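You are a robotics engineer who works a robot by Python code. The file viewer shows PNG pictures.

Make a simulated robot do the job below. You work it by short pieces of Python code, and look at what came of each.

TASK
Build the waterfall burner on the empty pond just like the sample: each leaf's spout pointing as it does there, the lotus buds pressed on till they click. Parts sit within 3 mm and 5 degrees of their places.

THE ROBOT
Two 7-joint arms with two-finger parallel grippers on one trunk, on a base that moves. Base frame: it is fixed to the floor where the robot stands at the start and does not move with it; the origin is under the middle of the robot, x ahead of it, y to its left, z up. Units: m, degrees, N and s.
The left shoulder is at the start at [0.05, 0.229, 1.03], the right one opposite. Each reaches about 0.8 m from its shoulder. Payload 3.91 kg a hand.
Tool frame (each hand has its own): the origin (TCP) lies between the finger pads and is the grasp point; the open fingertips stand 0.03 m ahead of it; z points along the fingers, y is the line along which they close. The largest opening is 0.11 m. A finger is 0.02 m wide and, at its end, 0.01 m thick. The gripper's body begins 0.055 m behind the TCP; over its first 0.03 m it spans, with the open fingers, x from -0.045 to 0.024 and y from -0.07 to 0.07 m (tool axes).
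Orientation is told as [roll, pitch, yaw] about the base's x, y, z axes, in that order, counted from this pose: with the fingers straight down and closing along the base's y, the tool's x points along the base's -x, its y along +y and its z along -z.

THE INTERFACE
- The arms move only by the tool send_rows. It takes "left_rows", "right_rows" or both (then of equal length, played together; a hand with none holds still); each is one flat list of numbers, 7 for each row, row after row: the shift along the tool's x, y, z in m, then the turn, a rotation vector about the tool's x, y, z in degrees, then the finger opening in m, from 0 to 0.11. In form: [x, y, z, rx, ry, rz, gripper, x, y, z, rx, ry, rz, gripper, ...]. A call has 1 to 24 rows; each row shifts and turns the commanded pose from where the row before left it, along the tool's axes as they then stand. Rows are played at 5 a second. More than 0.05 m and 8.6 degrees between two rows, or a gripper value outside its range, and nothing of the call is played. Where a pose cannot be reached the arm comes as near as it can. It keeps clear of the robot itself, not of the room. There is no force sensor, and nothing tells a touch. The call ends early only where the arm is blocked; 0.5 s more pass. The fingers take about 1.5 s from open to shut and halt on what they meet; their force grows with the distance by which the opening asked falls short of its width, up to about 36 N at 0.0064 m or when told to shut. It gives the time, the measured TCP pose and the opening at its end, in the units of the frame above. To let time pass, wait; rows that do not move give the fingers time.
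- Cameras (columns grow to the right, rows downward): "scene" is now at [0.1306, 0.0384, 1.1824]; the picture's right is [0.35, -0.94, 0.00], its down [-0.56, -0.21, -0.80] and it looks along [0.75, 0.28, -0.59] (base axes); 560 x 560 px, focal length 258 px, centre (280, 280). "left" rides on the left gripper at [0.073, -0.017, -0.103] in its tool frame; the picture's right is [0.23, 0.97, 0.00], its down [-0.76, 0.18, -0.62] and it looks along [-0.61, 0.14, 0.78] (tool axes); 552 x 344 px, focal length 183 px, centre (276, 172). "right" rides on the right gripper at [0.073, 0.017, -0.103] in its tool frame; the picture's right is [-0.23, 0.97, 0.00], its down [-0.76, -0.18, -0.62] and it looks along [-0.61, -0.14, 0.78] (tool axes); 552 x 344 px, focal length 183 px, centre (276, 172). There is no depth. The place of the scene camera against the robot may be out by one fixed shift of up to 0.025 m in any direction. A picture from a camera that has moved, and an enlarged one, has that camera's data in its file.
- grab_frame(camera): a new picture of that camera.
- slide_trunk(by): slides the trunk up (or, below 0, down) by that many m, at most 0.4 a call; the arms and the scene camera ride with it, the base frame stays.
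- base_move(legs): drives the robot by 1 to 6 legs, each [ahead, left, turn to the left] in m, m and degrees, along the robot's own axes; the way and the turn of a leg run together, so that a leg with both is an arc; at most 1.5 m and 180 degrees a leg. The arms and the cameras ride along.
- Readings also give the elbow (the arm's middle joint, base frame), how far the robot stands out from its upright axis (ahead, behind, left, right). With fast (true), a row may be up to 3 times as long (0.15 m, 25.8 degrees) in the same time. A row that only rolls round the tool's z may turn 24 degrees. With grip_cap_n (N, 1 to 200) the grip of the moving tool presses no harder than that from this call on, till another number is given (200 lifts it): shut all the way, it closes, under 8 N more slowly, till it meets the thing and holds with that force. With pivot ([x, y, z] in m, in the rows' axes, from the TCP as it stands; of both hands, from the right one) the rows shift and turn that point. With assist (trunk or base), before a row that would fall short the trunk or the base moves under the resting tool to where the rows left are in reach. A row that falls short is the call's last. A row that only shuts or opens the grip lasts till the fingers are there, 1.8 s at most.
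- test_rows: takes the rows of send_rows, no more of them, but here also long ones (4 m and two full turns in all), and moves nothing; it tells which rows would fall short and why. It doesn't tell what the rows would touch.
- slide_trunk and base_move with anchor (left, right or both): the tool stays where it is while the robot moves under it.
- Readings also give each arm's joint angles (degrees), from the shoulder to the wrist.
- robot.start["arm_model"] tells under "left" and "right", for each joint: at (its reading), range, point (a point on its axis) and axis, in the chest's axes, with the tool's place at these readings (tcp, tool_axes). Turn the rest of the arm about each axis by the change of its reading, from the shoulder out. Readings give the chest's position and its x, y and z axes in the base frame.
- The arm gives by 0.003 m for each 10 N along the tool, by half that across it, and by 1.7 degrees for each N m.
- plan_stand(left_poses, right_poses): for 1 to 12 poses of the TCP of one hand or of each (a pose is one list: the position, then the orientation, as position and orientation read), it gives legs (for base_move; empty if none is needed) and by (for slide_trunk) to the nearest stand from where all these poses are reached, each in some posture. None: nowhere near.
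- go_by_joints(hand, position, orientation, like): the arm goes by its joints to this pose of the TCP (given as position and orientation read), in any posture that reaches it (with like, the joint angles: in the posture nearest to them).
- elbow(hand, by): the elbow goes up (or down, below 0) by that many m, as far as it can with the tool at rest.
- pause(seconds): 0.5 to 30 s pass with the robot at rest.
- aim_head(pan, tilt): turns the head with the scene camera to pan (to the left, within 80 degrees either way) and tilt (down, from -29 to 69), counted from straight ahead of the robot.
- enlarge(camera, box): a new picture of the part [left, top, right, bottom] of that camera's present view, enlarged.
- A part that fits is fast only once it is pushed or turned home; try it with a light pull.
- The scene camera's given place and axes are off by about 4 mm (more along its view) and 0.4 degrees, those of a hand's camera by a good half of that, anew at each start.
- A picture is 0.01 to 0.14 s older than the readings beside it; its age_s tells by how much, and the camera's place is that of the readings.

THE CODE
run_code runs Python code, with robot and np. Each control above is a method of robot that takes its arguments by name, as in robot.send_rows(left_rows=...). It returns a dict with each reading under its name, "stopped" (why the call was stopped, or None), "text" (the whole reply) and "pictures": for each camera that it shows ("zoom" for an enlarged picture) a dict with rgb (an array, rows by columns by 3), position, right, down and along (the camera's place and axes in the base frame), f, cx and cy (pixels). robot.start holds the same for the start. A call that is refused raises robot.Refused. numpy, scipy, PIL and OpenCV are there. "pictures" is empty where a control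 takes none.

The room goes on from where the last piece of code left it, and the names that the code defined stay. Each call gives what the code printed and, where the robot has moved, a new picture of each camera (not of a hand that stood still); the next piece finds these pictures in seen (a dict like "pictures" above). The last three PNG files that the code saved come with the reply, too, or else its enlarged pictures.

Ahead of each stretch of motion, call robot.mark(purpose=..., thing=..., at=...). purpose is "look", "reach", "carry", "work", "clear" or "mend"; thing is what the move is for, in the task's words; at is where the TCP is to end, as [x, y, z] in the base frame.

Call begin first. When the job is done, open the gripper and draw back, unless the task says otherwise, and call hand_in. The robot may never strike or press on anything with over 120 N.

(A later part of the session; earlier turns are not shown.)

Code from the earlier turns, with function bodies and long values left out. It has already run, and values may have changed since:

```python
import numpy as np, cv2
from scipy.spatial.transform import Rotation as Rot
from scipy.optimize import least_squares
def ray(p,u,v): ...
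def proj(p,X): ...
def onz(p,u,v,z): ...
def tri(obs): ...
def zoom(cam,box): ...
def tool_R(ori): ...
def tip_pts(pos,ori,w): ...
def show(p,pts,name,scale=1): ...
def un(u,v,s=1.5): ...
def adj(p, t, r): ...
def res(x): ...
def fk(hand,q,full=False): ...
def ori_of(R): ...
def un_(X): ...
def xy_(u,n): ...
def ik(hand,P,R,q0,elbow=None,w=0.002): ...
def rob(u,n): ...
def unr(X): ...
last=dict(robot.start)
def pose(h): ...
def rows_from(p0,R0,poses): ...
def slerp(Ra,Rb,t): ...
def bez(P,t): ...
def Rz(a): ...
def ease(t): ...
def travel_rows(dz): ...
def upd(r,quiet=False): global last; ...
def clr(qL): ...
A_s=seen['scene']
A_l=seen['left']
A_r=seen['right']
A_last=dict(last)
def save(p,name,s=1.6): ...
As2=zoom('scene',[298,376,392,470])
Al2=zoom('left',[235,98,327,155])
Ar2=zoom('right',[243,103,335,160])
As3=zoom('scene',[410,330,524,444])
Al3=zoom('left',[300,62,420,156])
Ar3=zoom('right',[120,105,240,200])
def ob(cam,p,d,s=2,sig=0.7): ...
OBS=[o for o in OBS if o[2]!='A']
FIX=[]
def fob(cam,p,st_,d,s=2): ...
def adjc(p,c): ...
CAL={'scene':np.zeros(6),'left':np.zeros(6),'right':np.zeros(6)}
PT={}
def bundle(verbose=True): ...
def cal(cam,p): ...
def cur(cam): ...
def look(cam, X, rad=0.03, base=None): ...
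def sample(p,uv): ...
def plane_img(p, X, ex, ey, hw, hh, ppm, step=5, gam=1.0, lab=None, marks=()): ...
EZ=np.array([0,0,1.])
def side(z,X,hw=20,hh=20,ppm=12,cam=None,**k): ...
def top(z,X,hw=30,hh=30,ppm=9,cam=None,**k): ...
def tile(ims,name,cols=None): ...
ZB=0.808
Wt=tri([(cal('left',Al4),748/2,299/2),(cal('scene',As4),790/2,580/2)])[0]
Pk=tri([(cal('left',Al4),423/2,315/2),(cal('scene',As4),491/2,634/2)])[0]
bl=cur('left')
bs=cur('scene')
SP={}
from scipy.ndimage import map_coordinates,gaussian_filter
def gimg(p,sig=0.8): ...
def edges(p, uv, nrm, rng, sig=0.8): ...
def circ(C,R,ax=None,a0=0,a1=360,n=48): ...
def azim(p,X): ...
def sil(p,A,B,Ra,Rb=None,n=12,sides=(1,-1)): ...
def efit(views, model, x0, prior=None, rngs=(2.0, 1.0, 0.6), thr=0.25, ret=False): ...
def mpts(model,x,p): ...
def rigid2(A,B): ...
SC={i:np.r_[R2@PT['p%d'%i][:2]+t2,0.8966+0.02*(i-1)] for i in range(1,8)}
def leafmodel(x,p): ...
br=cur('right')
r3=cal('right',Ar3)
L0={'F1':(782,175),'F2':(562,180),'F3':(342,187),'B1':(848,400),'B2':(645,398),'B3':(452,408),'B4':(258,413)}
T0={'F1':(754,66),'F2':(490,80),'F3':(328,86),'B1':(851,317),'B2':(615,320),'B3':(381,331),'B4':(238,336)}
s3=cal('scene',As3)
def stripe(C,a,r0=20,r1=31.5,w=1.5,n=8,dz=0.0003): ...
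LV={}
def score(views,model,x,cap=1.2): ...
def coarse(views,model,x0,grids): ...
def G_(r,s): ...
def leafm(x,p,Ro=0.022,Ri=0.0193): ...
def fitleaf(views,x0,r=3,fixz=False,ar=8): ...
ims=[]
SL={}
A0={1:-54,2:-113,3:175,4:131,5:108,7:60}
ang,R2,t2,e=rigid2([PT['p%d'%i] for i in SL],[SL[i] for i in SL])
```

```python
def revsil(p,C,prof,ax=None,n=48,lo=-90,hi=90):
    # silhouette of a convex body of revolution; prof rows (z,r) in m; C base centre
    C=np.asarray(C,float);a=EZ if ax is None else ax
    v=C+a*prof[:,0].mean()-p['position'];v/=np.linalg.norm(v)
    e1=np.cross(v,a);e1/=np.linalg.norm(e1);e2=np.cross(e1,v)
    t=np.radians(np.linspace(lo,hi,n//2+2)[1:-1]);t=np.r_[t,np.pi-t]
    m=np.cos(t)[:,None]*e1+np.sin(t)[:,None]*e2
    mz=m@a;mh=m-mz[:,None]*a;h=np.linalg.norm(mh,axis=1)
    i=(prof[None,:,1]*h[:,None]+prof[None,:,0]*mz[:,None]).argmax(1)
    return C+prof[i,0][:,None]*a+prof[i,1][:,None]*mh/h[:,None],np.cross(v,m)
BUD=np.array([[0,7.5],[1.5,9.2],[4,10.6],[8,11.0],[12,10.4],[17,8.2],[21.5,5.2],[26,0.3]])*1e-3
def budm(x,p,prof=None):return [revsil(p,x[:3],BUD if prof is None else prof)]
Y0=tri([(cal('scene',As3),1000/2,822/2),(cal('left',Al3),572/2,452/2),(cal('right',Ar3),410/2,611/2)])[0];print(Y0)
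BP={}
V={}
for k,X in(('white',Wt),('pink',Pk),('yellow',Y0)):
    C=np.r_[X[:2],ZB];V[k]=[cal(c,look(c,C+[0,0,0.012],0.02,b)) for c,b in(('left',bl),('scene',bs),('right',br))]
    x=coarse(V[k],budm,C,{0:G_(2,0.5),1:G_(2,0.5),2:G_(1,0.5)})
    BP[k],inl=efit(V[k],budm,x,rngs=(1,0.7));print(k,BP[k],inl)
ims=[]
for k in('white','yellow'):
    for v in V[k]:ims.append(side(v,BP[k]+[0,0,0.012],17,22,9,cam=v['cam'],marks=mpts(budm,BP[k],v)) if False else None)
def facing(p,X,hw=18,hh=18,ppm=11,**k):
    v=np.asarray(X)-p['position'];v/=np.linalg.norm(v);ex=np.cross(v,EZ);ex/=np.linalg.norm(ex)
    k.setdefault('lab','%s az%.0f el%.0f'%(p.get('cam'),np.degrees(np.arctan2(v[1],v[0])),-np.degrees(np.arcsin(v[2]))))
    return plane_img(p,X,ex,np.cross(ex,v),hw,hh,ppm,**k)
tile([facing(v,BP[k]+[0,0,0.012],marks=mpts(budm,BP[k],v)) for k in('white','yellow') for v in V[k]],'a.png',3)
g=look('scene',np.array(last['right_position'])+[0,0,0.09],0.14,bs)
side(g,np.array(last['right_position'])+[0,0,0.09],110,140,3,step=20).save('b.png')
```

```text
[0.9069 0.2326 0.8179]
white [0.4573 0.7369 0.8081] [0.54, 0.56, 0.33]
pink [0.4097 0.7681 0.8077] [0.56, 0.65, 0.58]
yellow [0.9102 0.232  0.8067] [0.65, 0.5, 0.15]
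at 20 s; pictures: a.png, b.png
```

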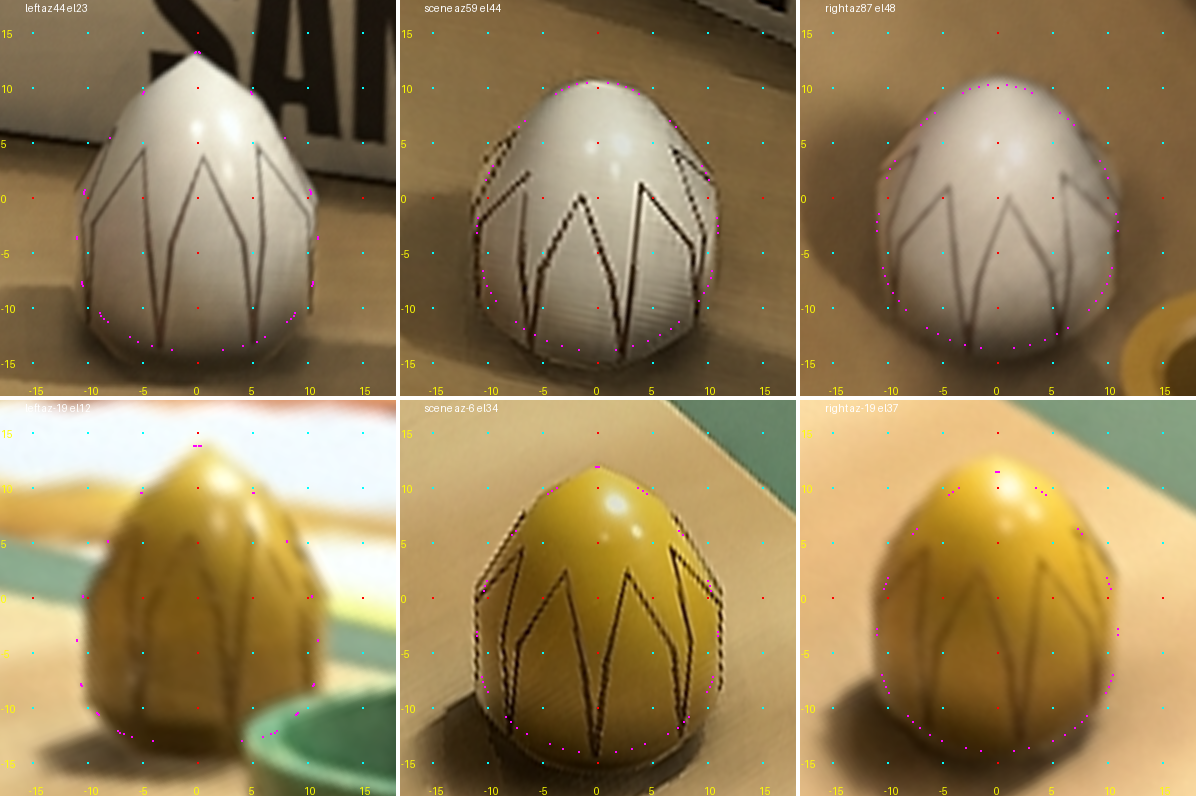

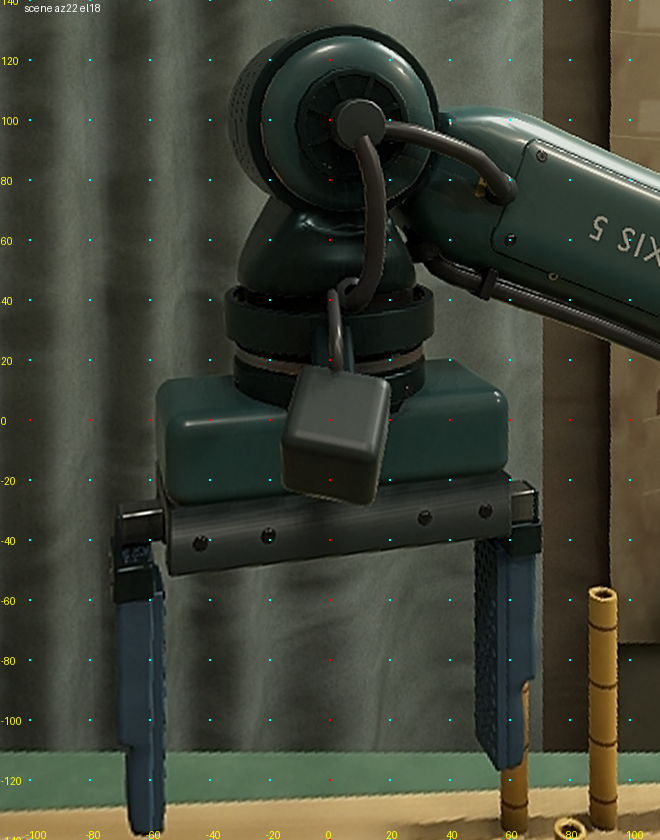

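```python
def Rt(psi,pitch=0,roll=0):return tool_R([roll,pitch,psi])
def box(x0,x1,y0,y1,z0,z1,s=0.005):
    ax=[np.linspace(a,b,max(2,int(np.ceil((b-a)/s))+1)) for a,b in((x0,x1),(y0,y1),(z0,z1))]
    P=np.stack(np.meshgrid(*ax,indexing='ij'),-1).reshape(-1,3)
    m=np.zeros(len(P),bool)
    for i,(a,b) in enumerate(((x0,x1),(y0,y1),(z0,z1))):m|=np.isclose(P[:,i],a)|np.isclose(P[:,i],b)
    return P[m]
FING=np.r_[box(-.01,.01,0,.011,0.003,.03,0.003),box(-.011,.011,0,.015,-.055,0.003)]
BODY=np.r_[box(-.045,.024,-.058,.058,-.085,-.055),box(-.045,.032,-.06,.06,-.11,-.085),box(0.055,0.1,0.0,0.036,-.135,-.09),box(-.04,.04,-.04,.04,-.22,-.11,0.01)]
def hand_pts(P,R,g):
    f=FING+[0,g/2,0];return P+np.r_[f,f*[1,-1,1],BODY]@R.T
# obstacles: vertical cylinders x,y,r,z0,z1
PT['A']=np.array([0.8716,0.4385,0.9186])
OB={}
for k in 'ABCDEFG':OB[k]=[*PT[k][:2],0.0095,ZB,PT[k][2]]
for k in LV:
    OB[k]=[*LV[k][:2],0.022,ZB,0.8335];a=np.radians(LV[k][3]);OB[k+'s']=[LV[k][0]+0.027*np.cos(a),LV[k][1]+0.027*np.sin(a),0.006,0.826,0.8335]
for k in BP:OB[k]=[*BP[k][:2],0.011,ZB,ZB+0.026]
OB['cup']=[*PT['cup'][:2],0.0145,ZB,0.828];OB['cone']=[*PT['cone'][:2],0.005,ZB,0.841];OB['peg']=[*PT['peg'][:2],0.0045,ZB,0.817]
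for k in '1234567':OB['p'+k]=[*PT['p'+k][:2],0.0045,0.82,0.836]
for k in 'abc':OB['p'+k]=[*PT['p'+k][:2],0.003,0.82,0.828]
for i in range(1,8):OB['S%d'%i]=[*(R2@PT['p%d'%i][:2]+t2),0.033,0.84,0.8966+0.02*(i-1)+(0.04 if i==7 else 0)]
def clearance(poses,skip=(),extra=None,show=4):
    best={}
    for P,R,g in poses:
        Q=hand_pts(P,R,g)
        if extra is not None:Q=np.r_[Q,P+extra@R.T]
        for k,(x,y,r,z0,z1) in OB.items():
            if k in skip or np.hypot(P[0]-x,P[1]-y)>0.25:continue
            dh=np.hypot(Q[:,0]-x,Q[:,1]-y)-r;dz=np.maximum(Q[:,2]-z1,z0-Q[:,2])
            dd=np.where((dh<0)&(dz<0),np.maximum(dh,dz),np.hypot(np.maximum(dh,0),np.maximum(dz,0))).min()
            best[k]=min(best.get(k,9),dd)
        best['board']=min(best.get('board',9),Q[:,2].min()-ZB)
    return {k:round(float(v)*1e3,1) for k,v in sorted(best.items(),key=lambda kv:kv[1])[:show]}
STATE={'psi':36.2,'g':0.11}
def now():
    P=np.array(last['right_position']);o=list(last['right_orientation'])
    o[2]+=360*round((STATE['psi']-o[2])/360);return P,o
def W(p=None,psi=None,pitch=None,g=None,v=0.045,r=0.0,dp=None,hold=0):return dict(p=p,psi=psi,pitch=pitch,g=g,v=v,r=r,dp=dp,hold=hold)
def plan(wps,keep=False):
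    # straight legs with rounded corners; v = m per row on the leg that ends at the waypoint
    P0,o=now();K=[np.r_[P0,o[0],o[1],o[2],STATE['g']]]
    for w in wps:
        k=K[-1].copy()
        if w['p'] is not None:k[:3]=w['p']
        if w['dp'] is not None:k[:3]+=w['dp']
        if w['psi'] is not None:k[5]=w['psi']
        if w['pitch'] is not None:k[4]=w['pitch'];k[3]=0
        if w['g'] is not None:k[6]=w['g']
        K.append(k)
    groups=[];D=[K[0]];Vv=[]
    for i,w in enumerate(wps):
        a,b=K[i],K[i+1];L=np.linalg.norm(b[:3]-a[:3]);s=D[-1]
        if w['r']>0 and i+1<len(wps):
            c=K[i+2];L2=np.linalg.norm(c[:3]-b[:3])
            e=b+(a-b)*min(w['r']/L,0.5 if i>0 and wps[i-1]['r']>0 else 1.0);f=b+(c-b)*min(w['r']/L2,0.5 if wps[i+1]['r']>0 else 1.0)
            for t in np.linspace(0,1,41)[1:]:D.append(s+(e-s)*t);Vv.append(w['v'])
            for t in np.linspace(0,1,41)[1:]:D.append(bez([e,b,f],t));Vv.append(w['v']+(wps[i+1]['v']-w['v'])*t)
        else:
            for t in np.linspace(0,1,41)[1:]:D.append(s+(b-s)*t);Vv.append(w['v'])
            groups.append((np.array(D),np.array(Vv),w['hold']));D=[b];Vv=[]
    out=[]
    for D,Vv,hold in groups:
        dl=np.diff(D,axis=0);c=np.maximum(np.linalg.norm(dl[:,:3],axis=1)/Vv,np.linalg.norm(dl[:,3:6],axis=1)/8.2)+1e-9
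        c=np.r_[0,np.cumsum(c)];n=max(1,int(np.ceil(c[-1]-0.02)))
        for s in np.linspace(0,c[-1],n+1)[1:]:out.append(np.array([np.interp(s,c,D[:,j]) for j in range(7)]))
        out+=[out[-1]]*hold
    return [(k[:3],tool_R(k[3:6]),float(np.clip(k[6],0,0.11))) for k in out],out[-1]
def dense(poses):
    P0,o=now();L=[(P0,tool_R(o),STATE['g'])]+poses;out=[]
    for a,b in zip(L[:-1],L[1:]):
        n=1+int(np.linalg.norm(a[0]-b[0])/0.015)
        for t in np.linspace(0,1,n+1)[1:]:out.append((a[0]+(b[0]-a[0])*t,slerp(a[1],b[1],t),a[2]+(b[2]-a[2])*t))
    return out
def check(wps,skip=(),extra=None):
    poses,end=plan(wps);P0,o=now();rows=rows_from(P0,tool_R(o),poses)
    t=robot.test_rows(right_rows=rows)['text'] if len(poses)<=24 else robot.test_rows(right_rows=rows_from(P0,tool_R(o),poses[::-2][::-1]))['text']
    c=clearance(dense(poses),skip,extra);print(len(poses),'rows;',t,c);return ('short' not in t),c
LOG=[]
def run(wps,purpose,thing,cap=None,quiet=False):
    poses,end=plan(wps);P0,o=now();rows=rows_from(P0,tool_R(o),poses)
    robot.mark(purpose=purpose,thing=thing,at=[round(float(v),4) for v in end[:3]])
    n=len(poses);parts=-(-n//24);per=-(-n//parts)
    for i in range(parts):
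        kw={} if cap is None else {'grip_cap_n':cap}
        r=upd(robot.send_rows(right_rows=rows[7*per*i:7*per*(i+1)],**kw),quiet=True)
        if r['stopped']:print('STOPPED',r['text']);break
    STATE['psi']=end[5];STATE['g']=end[6];P,o=now();LOG.append((end,P,o))
    print('t',r['time'],'rows',n,'tcp',P,o,'err mm',((P-end[:3])*1e3).round(1),'w',r['right_gripper_width'],'q',r['right_joint angles'],'chest',r['chest position'])
    return r
def tcp_at(tip,psi,pitch):return np.asarray(tip,float)-0.03*Rt(psi,pitch)[:,2]
Yb=np.array([0.9098,0.2322,ZB])
for psi in(10,20):
    T=tcp_at(Yb+[0,0,0.0058],psi,-20)
    wps=[W(p=T+[-0.03,-0.01,0.11],psi=psi,pitch=-20,g=0.038,r=0.07),W(p=T+[0,0,0.03],v=0.025),W(p=T,v=0.01)]
    check(wps,skip=('yellow',))
```

```text
16 rows; every row is in reach {'board': 2.4, 'F': 7.9, 'D': 22.1, 'C': 31.0}
16 rows; every row is in reach {'board': 2.4, 'F': 12.2, 'D': 27.4, 'C': 35.1}
at 20 s; pictures: scene
```

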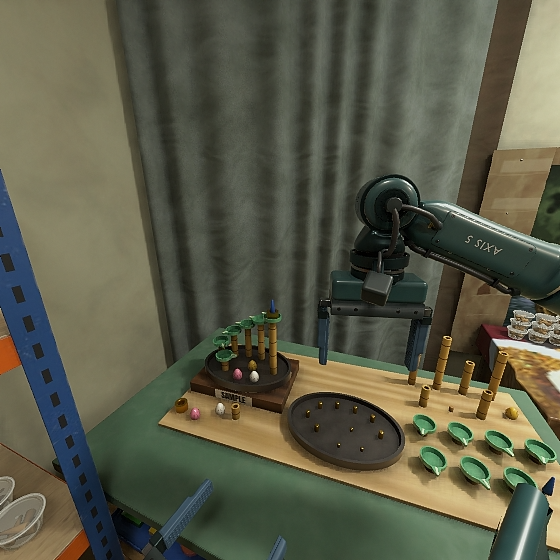

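```python
psi=18;T=tcp_at(Yb+[0,0,0.0058],psi,-20)
wps=[W(p=T+[-0.03,-0.01,0.11],psi=psi,pitch=-20,g=0.038,r=0.07),W(p=T+[0,0,0.03],v=0.025)]
ok,c=check(wps,skip=('yellow',))
if ok:r=run(wps,'reach','yellow lotus bud')
```

```text
13 rows; every row is in reach {'F': 20.8, 'D': 26.4, 'board': 32.4, 'C': 51.9}
t 23.2 rows 13 tcp [0.8954 0.2252 0.8726] [-0.1, -20.4, 17.9] err mm [-4.6 -3.8  0.6] w 0.0382 q [101.4, 118.2, -108.2, 79.0, -103.3, 62.8, -152.0] chest [0.11, 0.1728, 1.1315]
at 23 s; pictures: scene, right
```

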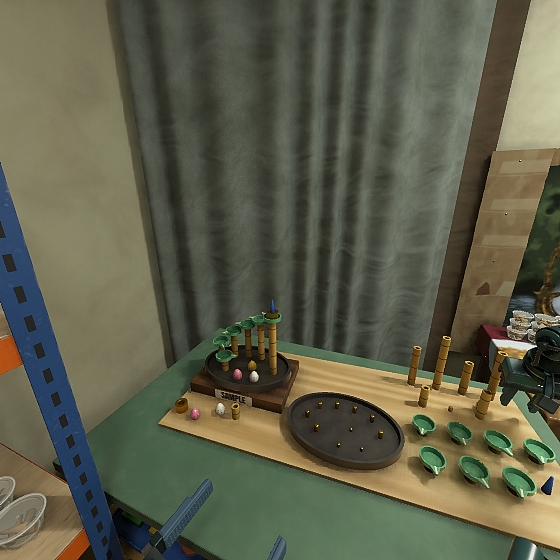

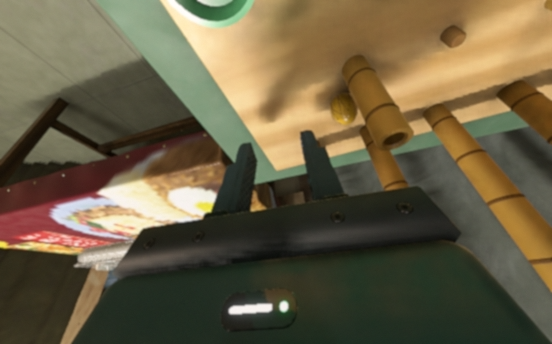

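```python
br=cur('right');bl=cur('left');bs=cur('scene')
p=cal('right',br);print(proj(p,Yb+[0,0,0.012]),onz(p,343,108,0.818),onz(p,356,68,ZB),proj(p,np.r_[PT['F'][:2],ZB]),proj(p,PT['F']),proj(p,PT['peg']))
print(last['left_position'],last['left_orientation'],last['right_elbow'])
a=zoom('right',[230,40,430,180]);b=zoom('left',[320,70,440,150]);c=zoom('scene',[460,345,560,445])
save(a,'a.png',1.6);save(b,'b.png',1.6);save(c,'c.png',1.4)
```

```text
[275.8515 129.9214] [0.885  0.2875 0.818 ] [0.8567 0.2885 0.808 ] [347.0221  73.2811] [382.0107 143.5102] [444.8016  48.4029]
[0.2994, 0.4857, 0.9103] [177.1, 86.0, 7.8] [0.603, 0.0175, 1.1015]
at 23 s; pictures: a.png, b.png, c.png
```

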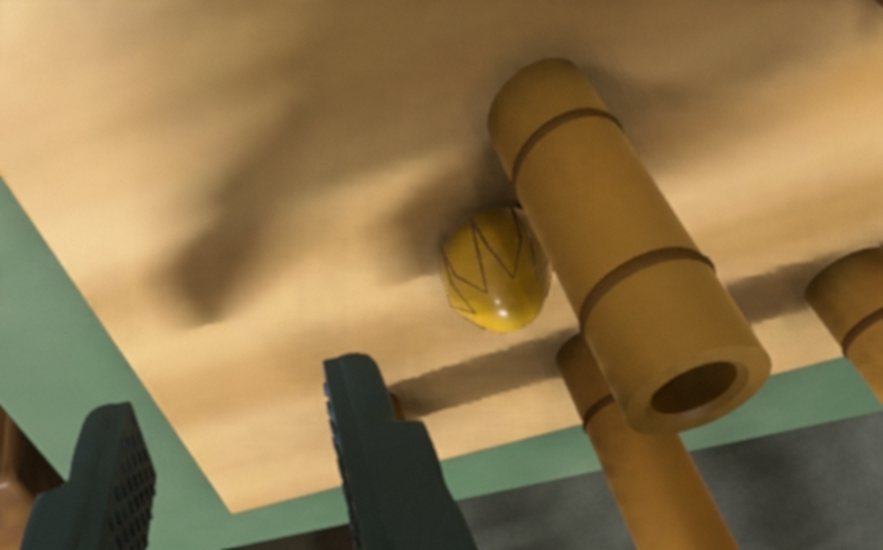

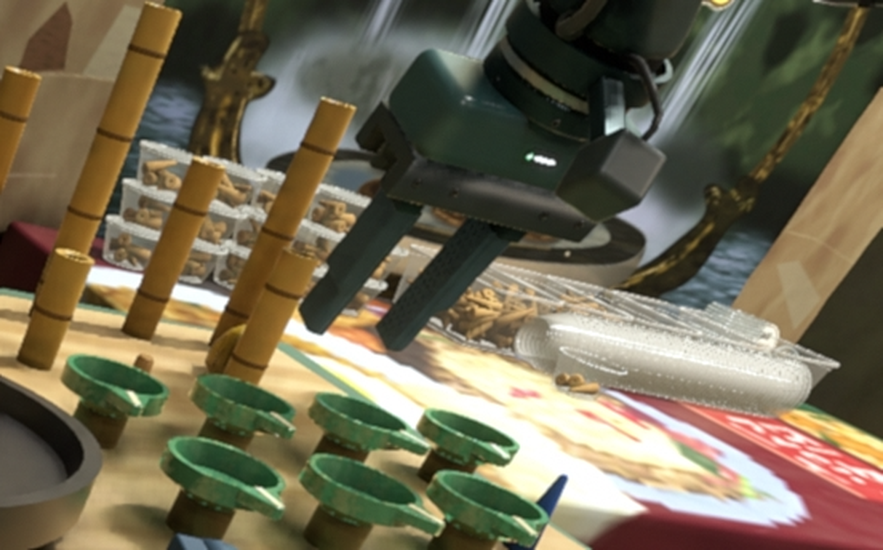

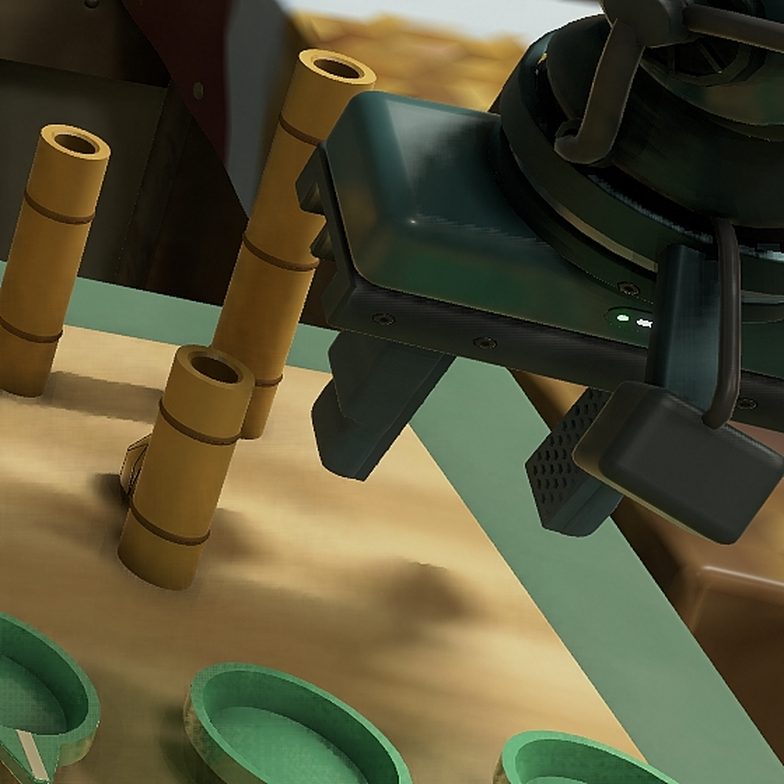

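```python
def pinm(x,p,R=0.0045,H=0.016):
    C=np.array(x[:3]);a=azim(p,C)   # C = top centre
    return [sil(p,C-[0,0,H-0.001],C-[0,0,0.002],R,n=8),circ(C-[0,0,H],R,a0=a-70,a1=a+70,n=8),revsil(p,C-[0,0,0.0015],np.array([[0,R],[0.0015,R-0.0011]]),n=12,lo=15,hi=90)]
def stemm(x,p,H,top=True,bot=True,ax=None,z0=0.002,z1=None):
    # x: base centre
    B=np.array(x[:3]);a_=EZ if ax is None else ax;a=azim(p,B);M=None if ax is None else Rot.align_vectors([a_],[EZ])[0].as_matrix()
    m=[sil(p,B+a_*z0,B+a_*(H-0.002 if z1 is None else z1),0.009,n=16)]
    if bot:m.append(circ(B,0.009,M,a0=a-75,a1=a+75,n=14))
    if top:m.append(circ(B+a_*H,0.009,M,n=24))
    return m
def shifted(p,d):
    q=dict(p);q['cx']=p['cx']+d[0];q['cy']=p['cy']+d[1];return q
def img_shift(p,model,rng=3.0):
    # picture shift (px) that best lays a fixed model on the picture
    P=model(p)[0][0];ppm=p['f']/((P.mean(0)-p['position'])@p['along'])*1e-3
    v=P.mean(0)-p['position'];v/=np.linalg.norm(v);e1=np.cross(v,EZ);e1/=np.linalg.norm(e1);e2=np.cross(e1,v)
    mm=lambda x,q:[(a+x[0]*e1+x[1]*e2,b) for a,b in model(q)]
    x=coarse([p],mm,[0,0],{0:G_(rng,0.4),1:G_(rng,0.4)});x,inl=efit([p],mm,x,rngs=(0.8,0.6))
    return (x*1e3).round(2),inl[0],proj(p,P.mean(0)+x[0]*e1+x[1]*e2)-proj(p,P.mean(0))
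def pins_model(keys):
    def m(p):
        o=[]
        for k in keys:o+=pinm(PT['p'+k],p) if k in'1234567' else pinm(PT['p'+k],p,0.00275,0.008)
        return o
    return m
PC=np.array([0.615,0.50,0.828])
for c,old,b in(('scene',As2,bs),('left',Al2,bl)):
    print(c,'old',img_shift(cal(c,old),pins_model('1234567abc')),'new',img_shift(cal(c,look(c,PC,0.07,b)),pins_model('1234567abc')))
print('right old',img_shift(cal('right',Ar2),pins_model('1234567abc')))
SH={'A':0.11,'B':0.15,'C':0.09,'D':0.13,'E':0.05,'F':0.07,'G':0.03}
for k in 'FCB':
    X=PT[k]-[0,0,SH[k]]
    for c,b in(('scene',bs),('left',bl),('right',br)):
        print(k,c,img_shift(cal(c,look(c,X+[0,0,SH[k]/2],SH[k]/2+0.01,b)),lambda p:stemm(X,p,SH[k]),6)[:2])
```

```text
scene old (array([ 0.07, -0.25]), 0.82, array([0.1652, 0.8367])) new (array([-0.11,  0.01]), 0.82, array([-0.3021, -0.0702]))
left old (array([ 0.35, -0.02]), 0.88, array([0.96  , 0.2744])) new (array([-0.69,  0.32]), 0.89, array([-1.5747, -1.2416]))
right old (array([-0.12,  0.36]), 0.83, array([0.677 , 0.8133]))
F scene (array([-0.08, -1.32]), 0.67)
F left (array([-1.  ,  5.77]), 0.67)
F right (array([-5.77, -0.7 ]), 0.49)
C scene (array([-0.21,  0.53]), 0.81)
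C left (array([-0.59, -1.63]), 0.64)
C right (array([-6.05, -0.77]), 0.46)
B scene (array([-0.28,  0.48]), 0.81)
B left (array([-0.5 ,  0.59]), 0.71)
B right (array([-5.84,  0.22]), 0.49)
at 23 s; pictures: 188_zoom.png, 189_zoom.png, 190_zoom.png
```

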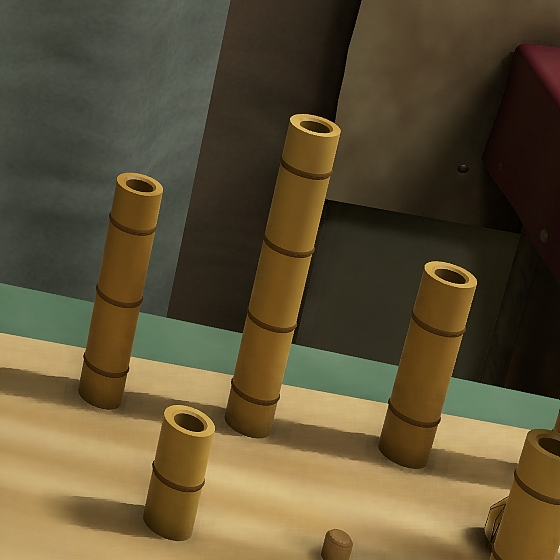

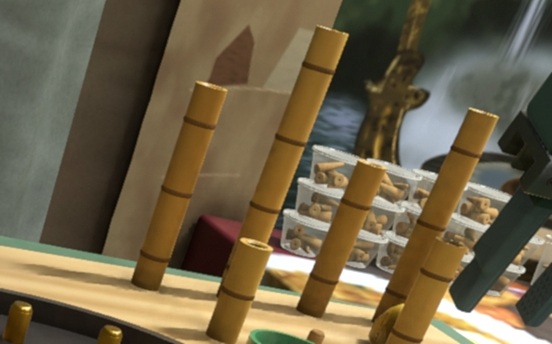

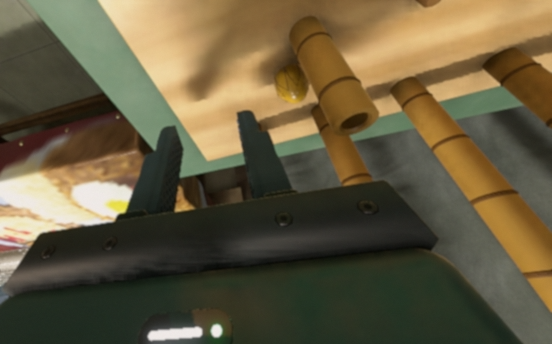

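```python
def finger_lines(st_,h='right'):
    P=np.array(st_[h+'_position']);R=tool_R(st_[h+'_orientation']);w=st_[h+'_gripper_width'];o=[]
    for s in(1,-1):
        y=s*(w/2+0.0005)
        for x in(-0.01,0.01):o.append(P+np.array([[x,y,z] for z in np.linspace(0,0.03,11)])@R.T)
        o.append(P+np.array([[x,y,0.03] for x in np.linspace(-.01,.01,9)])@R.T)
    return o
P,o=now();tip=P+0.02*tool_R(o)[:,2]
vs=[cal(c,look(c,tip,0.035,b)) for c,b in(('scene',bs),('left',bl),('right',br))]
tile([facing(v,tip,36,26,7,marks=finger_lines(last),gam=0.6) for v in vs],'a.png')
print({k:v for k,v in br.items() if k!='rgb'});R_=tool_R(o);print(R_.T@(br['position']-P),R_.T@br['along'],R_.T@br['right'])
RA=tool_R(A_last['right_orientation']);print(RA.T@(A_r['position']-np.array(A_last['right_position'])),RA.T@A_r['along'],RA.T@A_r['right'])
```

```text
{'position': array([0.7911, 0.2112, 0.9432]), 'right': array([-0.0969,  0.9921,  0.0798]), 'down': array([ 0.529 , -0.0165,  0.8484]), 'along': array([ 0.8431,  0.1244, -0.5232]), 'f': 183.2, 'cx': 276.0, 'cy': 172.0, 'age_s': 0.037}
[ 0.0725  0.0186 -0.1023] [-0.6054 -0.1394  0.7836] [-0.2272  0.9739 -0.0023]
[ 0.0735  0.0166 -0.102 ] [-0.607  -0.1429  0.7817] [-0.2283  0.9736  0.0007]
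at 23 s; pictures: a.png
```

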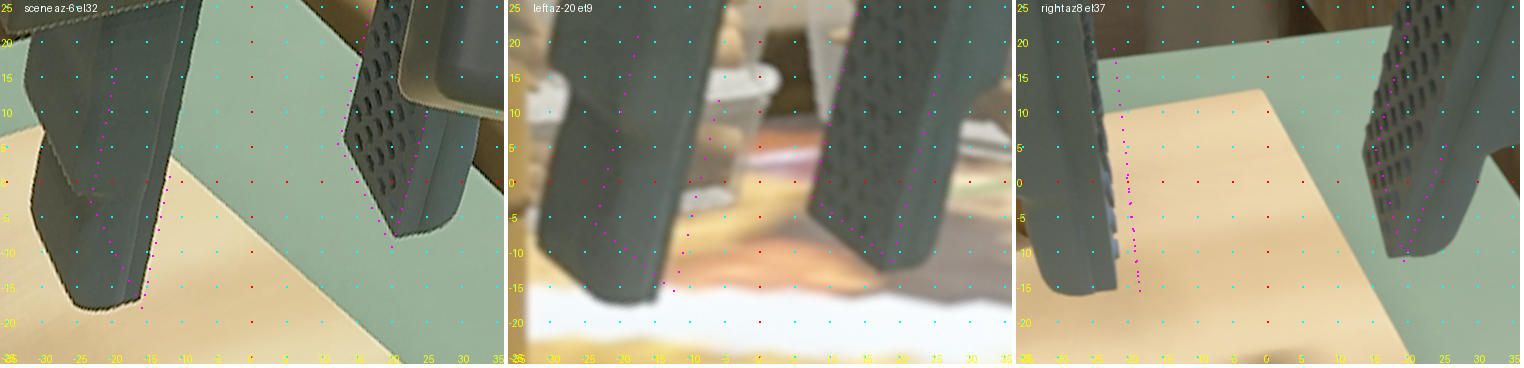

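```python
# --- point measurements by model edges, and a bundle with per-stop reading noise ---
def camM(p):
    M=np.stack([p['right'],p['down'],p['along']],1);U,_,Vt=np.linalg.svd(M);return U@Vt
def mk(p,pos,M):
    q=dict(p);q['position']=pos;q['right'],q['down'],q['along']=M.T;return q
MR0=np.stack([[-0.2275,0.9738,0],[-0.7614,-0.1779,-0.6234],[-0.6071,-0.1418,0.7819]],1);U_,_,Vt_=np.linalg.svd(MR0);MR0=U_@Vt_
TR0=np.array([0.0732,0.0171,-0.103])
STOPS=[]
def new_stop(st_,cams):
    S_=dict(P=np.array(st_['right_position']),R=tool_R(st_['right_orientation']),w=st_['right_gripper_width'],cams={c:(np.array(p['position']),camM(p)) for c,p in cams.items()},
            n={c:np.zeros(6) for c in('scene','left','right')},obs=[],fix=[])
    STOPS.append(S_);return S_
def tcp_true(S_,n=None):
    n=S_['n']['right'] if n is None else n
    return S_['P']+n[:3],Rot.from_rotvec(n[3:]).as_matrix()@S_['R']
def campose(S_,c,C=None,n=None):
    C=CAL[c] if C is None else C;n=S_['n'][c] if n is None else n
    if c=='right':
        P,R=tcp_true(S_,n);pos=P+R@TR0;M=R@MR0
    else:
        pos,M=S_['cams'][c];pos=pos+n[:3];M=Rot.from_rotvec(n[3:]).as_matrix()@M
    return pos+M@C[:3],M@Rot.from_rotvec(C[3:]).as_matrix()
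def view(S_,c,p):q=mk(p,*campose(S_,c));q['cam']=c;return q
def addobs(S_,c,p,k,u,v,sig=0.7):S_['obs'].append((c,k,(u-p['cx'])/p['f'],(v-p['cy'])/p['f'],sig/p['f']))
def addfix(S_,c,p,sd,xx,u,v,sig=1.5):S_['fix'].append((c,sd,xx,(u-p['cx'])/p['f'],(v-p['cy'])/p['f'],sig/p['f']))
FG=np.array([0.0098,0.0009,0.03]);ZBv=[0.808]
HEI={**SH,'peg':None}
def bundle2(verbose=True):
    names=sorted({o[1] for S_ in STOPS for o in S_['obs']});cams=['scene','left','right'];ns=len(STOPS)
    x0=np.r_[np.concatenate([CAL[c] for c in cams]),FG,ZBv[0],np.concatenate([S_['n'][c] for S_ in STOPS for c in cams]),np.concatenate([PT[k] for k in names])]
    idx={k:i for i,k in enumerate(names)};pre=[]
    for S_ in STOPS:
        d_={}
        for c in cams:
            o=[o for o in S_['obs'] if o[0]==c];f_=[o for o in S_['fix'] if o[0]==c]
            d_[c]=(np.array([idx[a[1]] for a in o],int),np.array([a[2:] for a in o]).reshape(-1,3),np.array([a[1:] for a in f_],float).reshape(-1,5))
        pre.append(d_)
    def f(x,det=False):
        fg=x[18:21];zb=x[21];N=x[22:22+18*ns].reshape(ns,3,6);P=x[22+18*ns:].reshape(-1,3);o=[];D=[]
        for si,S_ in enumerate(STOPS):
            tp,tR=tcp_true(S_,N[si,2])
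            for ci,c in enumerate(cams):
                ii,ob_,fx=pre[si][c];pos,M=campose(S_,c,x[6*ci:6*ci+6],N[si,ci])
                if len(ii):
                    Q=(P[ii]-pos)@M;e=(Q[:,:2]/Q[:,2:]-ob_[:,:2])/ob_[:,2:];o.append(e.ravel())
                    if det:D+=[(si,c,names[i],ee) for i,ee in zip(ii,e)]
                if len(fx):
                    X=tp+np.stack([fx[:,1]*fg[0],fx[:,0]*(S_['w']/2+fg[1]),0*fx[:,0]+fg[2]],1)@tR.T
                    Q=(X-pos)@M;e=(Q[:,:2]/Q[:,2:]-fx[:,2:4])/fx[:,4:];o.append(e.ravel())
                    if det:D+=[(si,c,'fing',ee) for ee in e]
                sg={'scene':(0.0003,0.03),'left':(0.0007,0.08),'right':(0.0008,0.08)}[c]
                o.append(np.r_[N[si,ci,:3]/sg[0],N[si,ci,3:]/np.radians(sg[1])])
            pos,M=S_['cams']['right'];o.append((tp+tR@TR0-pos)/0.0008);o.append(Rot.from_matrix(M@(tR@MR0).T).as_rotvec()/np.radians(0.08))
        o.append(np.r_[x[:3]/0.02,x[3:6]/np.radians(0.4),x[6:9]/0.0025,x[9:12]/np.radians(0.25),x[12:15]/0.0025,x[15:18]/np.radians(0.25),(fg-[0.0098,0.0005,0.03])/[0.0007,0.001,0.0005]])
        for grp in(['p%d'%i for i in range(1,8)],['pa','pb','pc']):
            zs=np.array([P[idx[k]][2] for k in grp]);o.append((zs-zs.mean())/0.0001)
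        o.append(np.array([(P[idx[k]][2]-zb-h)/0.0002 for k,h in SH.items() if k in idx]))
        for k in SH:
            if k in idx and k+'0' in idx:o.append((P[idx[k]]-P[idx[k+'0']]-[0,0,SH[k]])/0.0002)
        zs=np.array([P[i][2] for k,i in idx.items() if k.startswith('L_')])
        if len(zs):o.append((zs-zs.mean())/0.0002)
        return D if det else np.concatenate(o)
    s=least_squares(f,x0,x_scale=0.001,loss='soft_l1',max_nfev=40);x=s.x
    for i,c in enumerate(cams):CAL[c]=x[6*i:6*i+6]
    FG[:]=x[18:21];ZBv[0]=x[21];N=x[22:22+18*ns].reshape(ns,3,6)
    for si,S_ in enumerate(STOPS):
        for ci,c in enumerate(cams):S_['n'][c]=N[si,ci].copy()
    PT.update(dict(zip(names,x[22+18*ns:].reshape(-1,3).copy())))
    if verbose:
        for c in cams:print(c,CAL[c][:3]*1000,np.degrees(CAL[c][3:]))
        print('finger',FG,'zb',ZBv,'rms',np.sqrt(np.mean(s.fun**2)))
        for si,S_ in enumerate(STOPS):print(si,{c:((S_['n'][c][:3]*1e3).round(1).tolist(),np.degrees(S_['n'][c][3:]).round(2).tolist()) for c in cams})
        print([(a,b,c,e.round(1).tolist()) for a,b,c,e in f(x,True) if np.abs(e).max()>2.2])
SA=new_stop(A_last,dict(scene=A_s,left=A_l,right=A_r))
for c,p,k,u,v,sg in OBS:
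    if not(k.startswith('p') and len(k)==2):addobs(SA,c,p,k,u,v,1.0 if k[:3] not in('lab','plF') else 1.5)
for c,p,tp,tR,w,sd,xx,u,v in FIX:addfix(SA,c,p,sd,xx,u,v)
def auto(S_,c,p,k,model,rng=3,minin=0.6,sig=0.5,ref=None):
    v=view(S_,c,p);mm,inl,d=img_shift(v,model,rng);uv=proj(v,PT[k] if ref is None else ref)+d
    if inl>=minin:addobs(S_,c,p,k,*uv,sig)
    return k,mm.tolist(),inl
for c,p in(('scene',As2),('left',Al2),('right',Ar2)):
    print(c,[auto(SA,c,p,'p'+k,pins_model(k),1.6) for k in '1234567abc'])
SB=new_stop(last,dict(scene=bs,left=bl,right=br))
for c,b in(('scene',bs),('left',bl)):
    p=look(c,PC,0.07,b);print(c,[auto(SB,c,p,'p'+k,pins_model(k),1.6) for k in '1234567abc'])
def from_facing(v,X,px,py,hw,hh,ppm):
    d=np.asarray(X)-v['position'];d/=np.linalg.norm(d);ex=np.cross(d,EZ);ex/=np.linalg.norm(ex);ey=np.cross(ex,d)
    return proj(v,X+(px/ppm-hw)*1e-3*ex+(hh-py/ppm)*1e-3*ey)
for i,(c,pts) in enumerate((('scene',{(1,1):(139,299),(-1,1):(396,236),(-1,-1):(344,141)}),('left',{(1,1):(657,302),(-1,1):(884,271),(-1,-1):(808,214)}),('right',{(1,1):(1117,290),(-1,1):(1405,257)}))):
    for (sd,xx),(px,py) in pts.items():addfix(SB,c,vs[i],sd,xx,*from_facing(vs[i],tip,px-508*i,py,36,26,7))
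a=zoom('right',[330,20,490,160]);b=zoom('right',[230,110,330,180]);c=zoom('scene',[405,330,519,444])
save(a,'a.png',2);save(b,'b.png',1);save(c,'c.png',2);Bra,Brb,Bsc=a,b,c
```

```text
scene [('p1', [0.03, -0.44], 0.97), ('p2', [-0.0, -0.0], 0.83), ('p3', [-0.0, -0.0], 0.81), ('p4', [0.13, -0.32], 0.89), ('p5', [-0.0, -0.0], 0.64), ('p6', [0.07, -0.34], 0.92), ('p7', [0.24, -0.27], 0.81), ('pa', [-0.0, -0.0], 0.58), ('pb', [-0.0, 0.0], 0.56), ('pc', [-0.0, -0.0], 0.75)]
left [('p1', [0.34, -0.37], 0.92), ('p2', [0.28, -0.05], 0.92), ('p3', [0.49, -0.01], 0.89), ('p4', [0.4, 0.09], 0.86), ('p5', [0.37, 0.12], 0.83), ('p6', [0.38, 0.04], 0.78), ('p7', [0.45, 0.03], 0.89), ('pa', [0.24, -0.0], 0.92), ('pb', [0.35, -0.03], 0.92), ('pc', [0.28, 0.04], 0.92)]
right [('p1', [-1.0, 0.85], 0.89), ('p2', [-1.03, 1.19], 0.92), ('p3', [-1.18, 1.29], 0.92), ('p4', [-1.23, 1.17], 0.92), ('p5', [-1.29, 1.09], 0.92), ('p6', [-1.32, 0.69], 0.89), ('p7', [-1.19, 0.52], 0.89), ('pa', [-1.16, 0.88], 0.78), ('pb', [-1.17, 0.61], 0.78), ('pc', [-1.27, 1.16], 0.83)]
scene [('p1', [-0.0, -0.0], 0.81), ('p2', [-0.18, 0.01], 0.92), ('p3', [-0.0, -0.0], 0.92), ('p4', [-0.0, -0.0], 0.92), ('p5', [-0.0, -0.0], 0.89), ('p6', [-0.0, -0.0], 0.86), ('p7', [-0.0, -0.0], 0.83), ('pa', [-0.2, 0.37], 0.67), ('pb', [-0.15, 0.35], 0.58), ('pc', [-0.14, 0.49], 0.75)]
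left [('p1', [-0.67, -0.07], 0.92), ('p2', [-0.69, 0.35], 0.94), ('p3', [-0.52, 0.33], 0.94), ('p4', [-0.52, 0.35], 0.94), ('p5', [-0.68, 0.39], 0.92), ('p6', [-0.68, 0.32], 0.83), ('p7', [-0.63, 0.3], 0.92), ('pa', [-0.81, 0.28], 0.94), ('pb', [-0.71, 0.24], 0.92), ('pc', [-0.81, 0.28], 0.92)]
at 23 s; pictures: a.png, b.png, c.png
```

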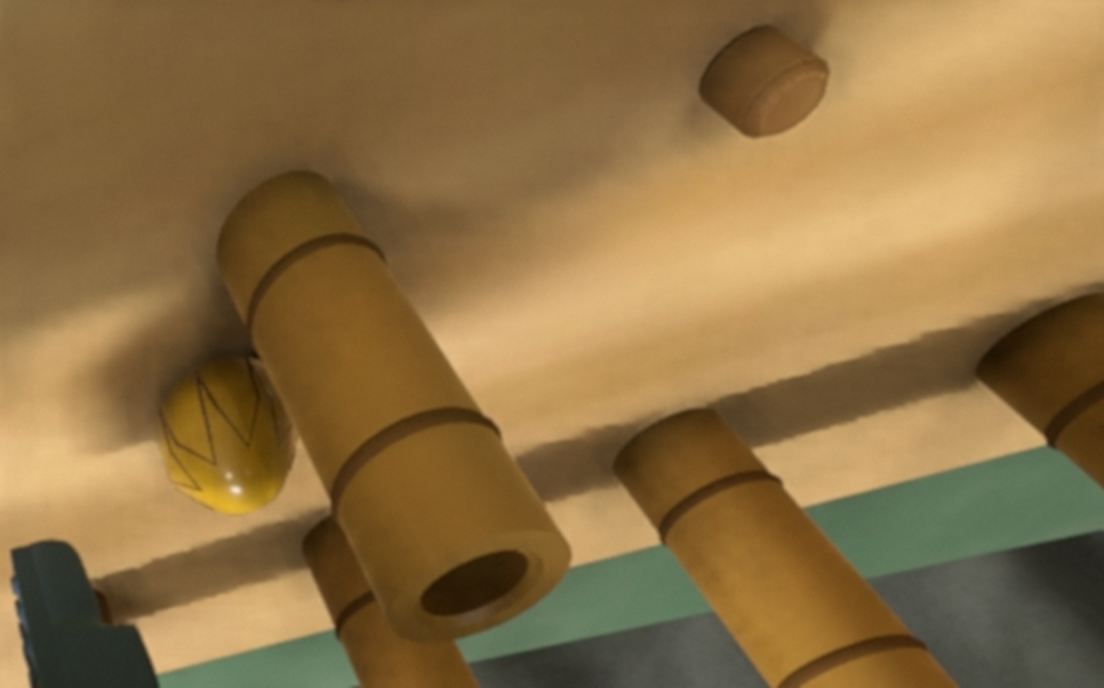

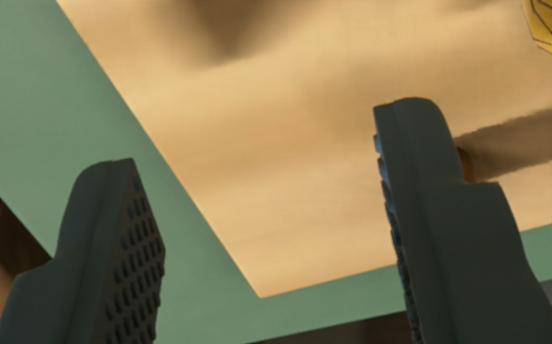

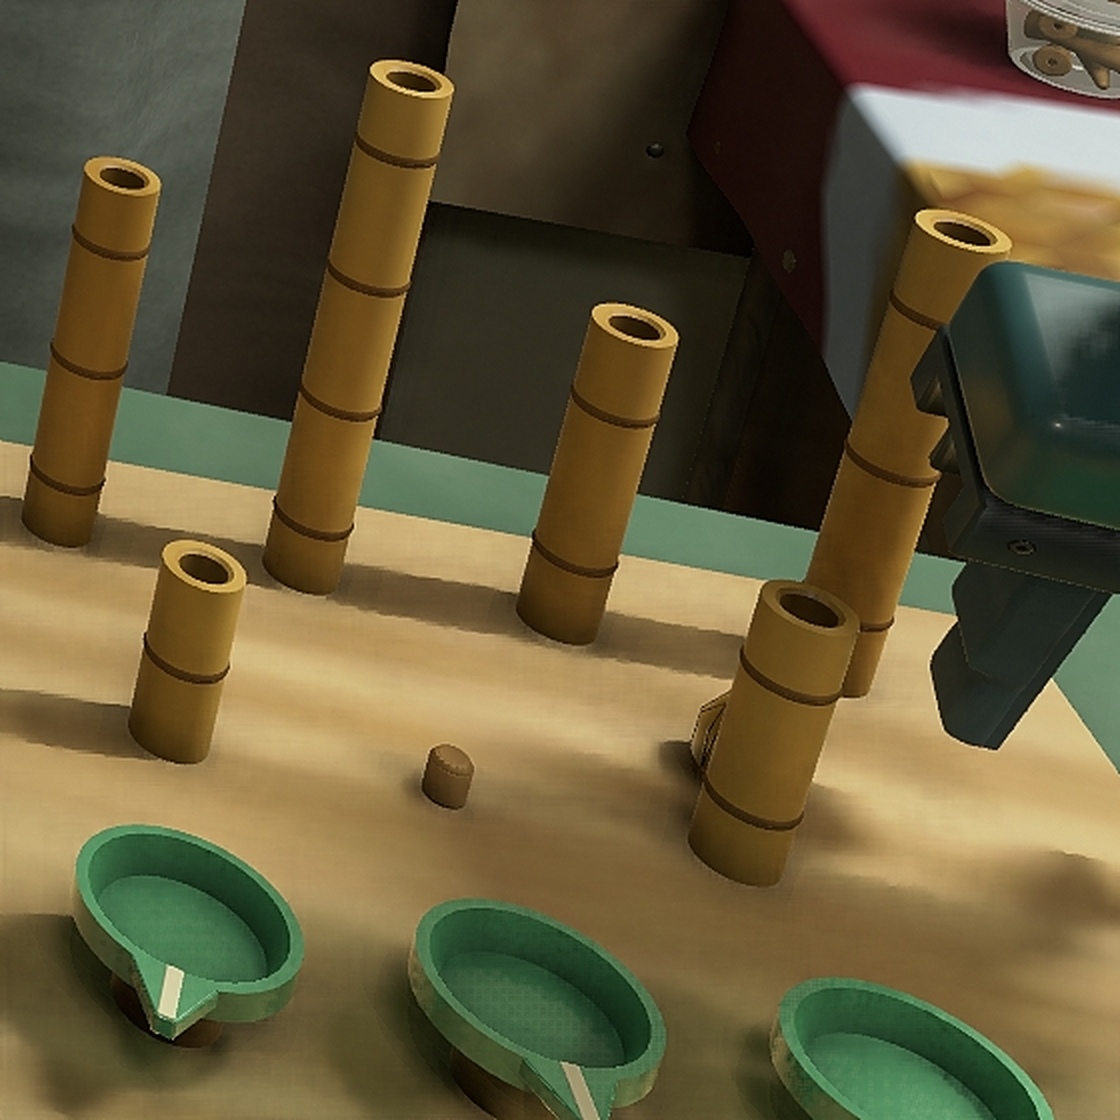

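```python
def efit(views,model,x0,prior=None,rngs=(2.0,1.0,0.6),thr=0.25,ret=False):
    x=np.array(x0,float)
    def cat(x,p):
        m=model(x,p);return np.concatenate([a for a,b in m]),np.concatenate([b for a,b in m])
    for rg in rngs:
        data=[]
        for p in views:
            P,T=cat(x,p);uv=proj(p,P);t=proj(p,P+T*1e-4)-uv;t/=np.linalg.norm(t,axis=1)[:,None]+1e-12
            nrm=np.stack([-t[:,1],t[:,0]],1);ppm=p['f']/((P.mean(0)-p['position'])@p['along'])*1e-3
            off,stv=edges(p,uv,nrm,max(2.0,rg*ppm));w=np.clip(stv/(3*thr),0,1)*(stv>thr)
            data.append((p,uv+off[:,None]*nrm,nrm,w,max(1,ppm/4)))
        def f(dl):
            y=x+dl*1e-3
            o=[((proj(p,cat(y,p)[0])-e)*nrm).sum(1)*w/k for p,e,nrm,w,k in data]
            if prior is not None:o.append(np.asarray(prior(y),float))
            o.append(dl*1e-6)
            return np.concatenate(o)
        s=least_squares(f,np.zeros(len(x)),loss='cauchy',f_scale=0.6,x_scale='jac',diff_step=None);x=x+s.x*1e-3
    inl=[]
    for p,e,nrm,w,k in data:
        r_=((proj(p,cat(x,p)[0])-e)*nrm).sum(1)/k;inl.append(round(float(np.mean((np.abs(r_)<0.8)&(w>0))),2))
    return x,inl
for S_ in(SA,SB):S_['obs']=[o for o in S_['obs'] if not(o[0]=='scene' and len(o[1])==2 and o[1][0]=='p')]
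print([auto(SA,'scene',As2,'p'+k,pins_model(k),1.6) for k in '1234567abc'])
p=look('scene',PC,0.07,bs);print([auto(SB,'scene',p,'p'+k,pins_model(k),1.6) for k in '1234567abc'])
addobs(SB,'right',Bra,'F',475/2,583/2,1.0);addobs(SB,'right',Bra,'peg',795/2,100/2,1.0)
PT['BR']=np.array([0.995,0.243,0.808]);addobs(SB,'right',Brb,'BR',260,297,1.5);addobs(SA,'scene',As3,'BR',975/2,626/2,1.5)
SB['fix']=[o for o in SB['fix'] if o[0]!='right']
for (sd,xx),uv in{(-1,1):(133,158),(-1,-1):(165,253),(1,1):(374,107)}.items():addfix(SB,'right',Brb,sd,xx,*uv)
for k,(u,v) in dict(A=(122,177),B=(411,80),C=(634,326),D=(963,233),E=(204,567),F=(809,608),peg=(451,757)).items():addobs(SB,'scene',Bsc,k,u/2,v/2)
addobs(SA,'left',Al3,'A',257/2,133/2,1.0)
bundle2()
for k in SH:PT[k+'0']=PT[k]-[0,0,SH[k]]
def footm(X):return lambda p:[sil(p,X+[0,0,0.001],X+[0,0,0.011],0.009,n=10),circ(X,0.009,a0=azim(p,X)-80,a1=azim(p,X)+80,n=24)]
for k in 'ABCEF':
    X=PT[k+'0']
    print([auto(SB,c,look(c,X,0.02,b),k+'0',footm(X),2.5,0.7) for c,b in(('scene',bs),('left',bl),('right',br)) if not(c=='right' and k in'AE') and not (c=='left' and k in 'BF')])
for k in LV:
    PT['L_'+k]=LV[k][:3].copy();X=np.r_[PT['L_'+k],LV[k][3]]
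    print([auto(SA,'right',Ar3,'L_'+k,lambda p:leafm(X,p),4,0.5),auto(SB,'scene',look('scene',X[:3],0.03,bs),'L_'+k,lambda p:leafm(X,p),4,0.5)])
bundle2()
```

```text
[('p1', [0.03, -0.44], 0.97), ('p2', [0.02, -0.25], 0.97), ('p3', [0.03, -0.21], 0.94), ('p4', [0.13, -0.32], 0.89), ('p5', [0.1, -0.25], 0.89), ('p6', [0.07, -0.34], 0.92), ('p7', [0.24, -0.27], 0.81), ('pa', [-0.04, 0.23], 0.61), ('pb', [0.06, 0.21], 0.58), ('pc', [0.03, 0.05], 0.83)]
[('p1', [-0.13, -0.18], 0.89), ('p2', [-0.18, 0.0], 0.92), ('p3', [-0.17, -0.01], 0.86), ('p4', [-0.11, -0.05], 0.94), ('p5', [-0.1, 0.0], 0.86), ('p6', [-0.13, -0.12], 0.92), ('p7', [0.01, -0.02], 0.86), ('pa', [-0.2, 0.39], 0.64), ('pb', [-0.09, 0.17], 0.64), ('pc', [-0.17, 0.51], 0.69)]
scene [-14.3607  16.7762  17.4557] [-0.2592  0.0628  0.2334]
left [ 2.3042 -0.7779  0.8831] [ 0.0382 -0.098  -0.1809]
right [-1.4008 -2.4999 -1.2639] [0.4566 0.0631 0.007 ]
finger [0.0097 0.0011 0.03  ] zb [np.float64(0.8099605483806405)] rms 0.4610245131884753
0 {'scene': ([0.0, 0.0, 0.1], [0.0, -0.0, 0.01]), 'left': ([0.1, 0.4, 0.1], [0.01, -0.0, 0.01]), 'right': ([-0.1, -0.1, -0.6], [-0.0, -0.01, -0.01])}
1 {'scene': ([-0.0, -0.0, -0.1], [-0.0, 0.0, -0.01]), 'left': ([0.1, -0.5, -0.1], [-0.02, 0.0, 0.01]), 'right': ([0.3, 0.6, -0.2], [0.06, 0.1, 0.02])}
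[(0, 'right', 'fing', [-0.6, -3.6])]
[('A0', [-0.03, -1.07], 0.95), ('A0', [0.31, -1.6], 0.86)]
[('B0', [-0.05, -1.03], 0.93), ('B0', [-0.18, -0.73], 0.84)]
[('C0', [0.04, -1.18], 0.93), ('C0', [0.16, -1.59], 0.75), ('C0', [-0.23, -0.9], 0.48)]
[('E0', [0.02, -1.11], 1.0), ('E0', [0.0, -1.51], 0.73)]
[('F0', [0.0, -0.94], 0.95), ('F0', [0.17, -0.47], 0.95)]
[('L_F1', [0.84, -2.13], 0.9), ('L_F1', [-0.57, -0.72], 0.81)]
[('L_F2', [1.99, -4.29], 0.51), ('L_F2', [-0.67, -0.88], 0.84)]
[('L_F3', [1.44, -2.01], 0.84), ('L_F3', [-0.63, -1.15], 0.72)]
[('L_B1', [0.56, -2.48], 0.73), ('L_B1', [-0.64, -0.78], 0.89)]
[('L_B2', [0.75, -2.26], 0.51), ('L_B2', [-0.81, -0.97], 0.85)]
[('L_B3', [1.15, -2.35], 0.66), ('L_B3', [-0.89, -1.08], 0.82)]
[('L_B4', [1.12, -2.3], 0.69), ('L_B4', [-0.85, -1.32], 0.83)]
scene [-13.6586  19.0538  20.1476] [-0.1528  0.1415  0.1719]
left [ 3.4228 -1.6772  3.587 ] [ 0.1219 -0.0918 -0.1523]
right [-1.1781 -2.843  -0.8741] [ 0.3389 -0.0082 -0.0073]
finger [0.0097 0.0009 0.0299] zb [np.float64(0.8102561738700234)] rms 0.6254374919087371
0 {'scene': ([0.0, 0.0, 0.1], [0.0, 0.0, 0.01]), 'left': ([0.3, 0.4, 0.3], [0.01, 0.02, 0.0]), 'right': ([0.3, -0.3, -1.3], [-0.02, -0.03, -0.02])}
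1 {'scene': ([-0.0, -0.0, -0.1], [-0.0, -0.0, -0.01]), 'left': ([-0.0, -0.6, -0.3], [-0.02, -0.03, 0.01]), 'right': ([-0.2, 1.1, 0.4], [0.09, 0.13, 0.03])}
[(0, 'right', 'L_F2', [-2.5, 6.5]), (0, 'right', 'fing', [-0.5, -3.5])]
at 23 s; pictures: 215_zoom.png, 216_zoom.png, 217_zoom.png
```

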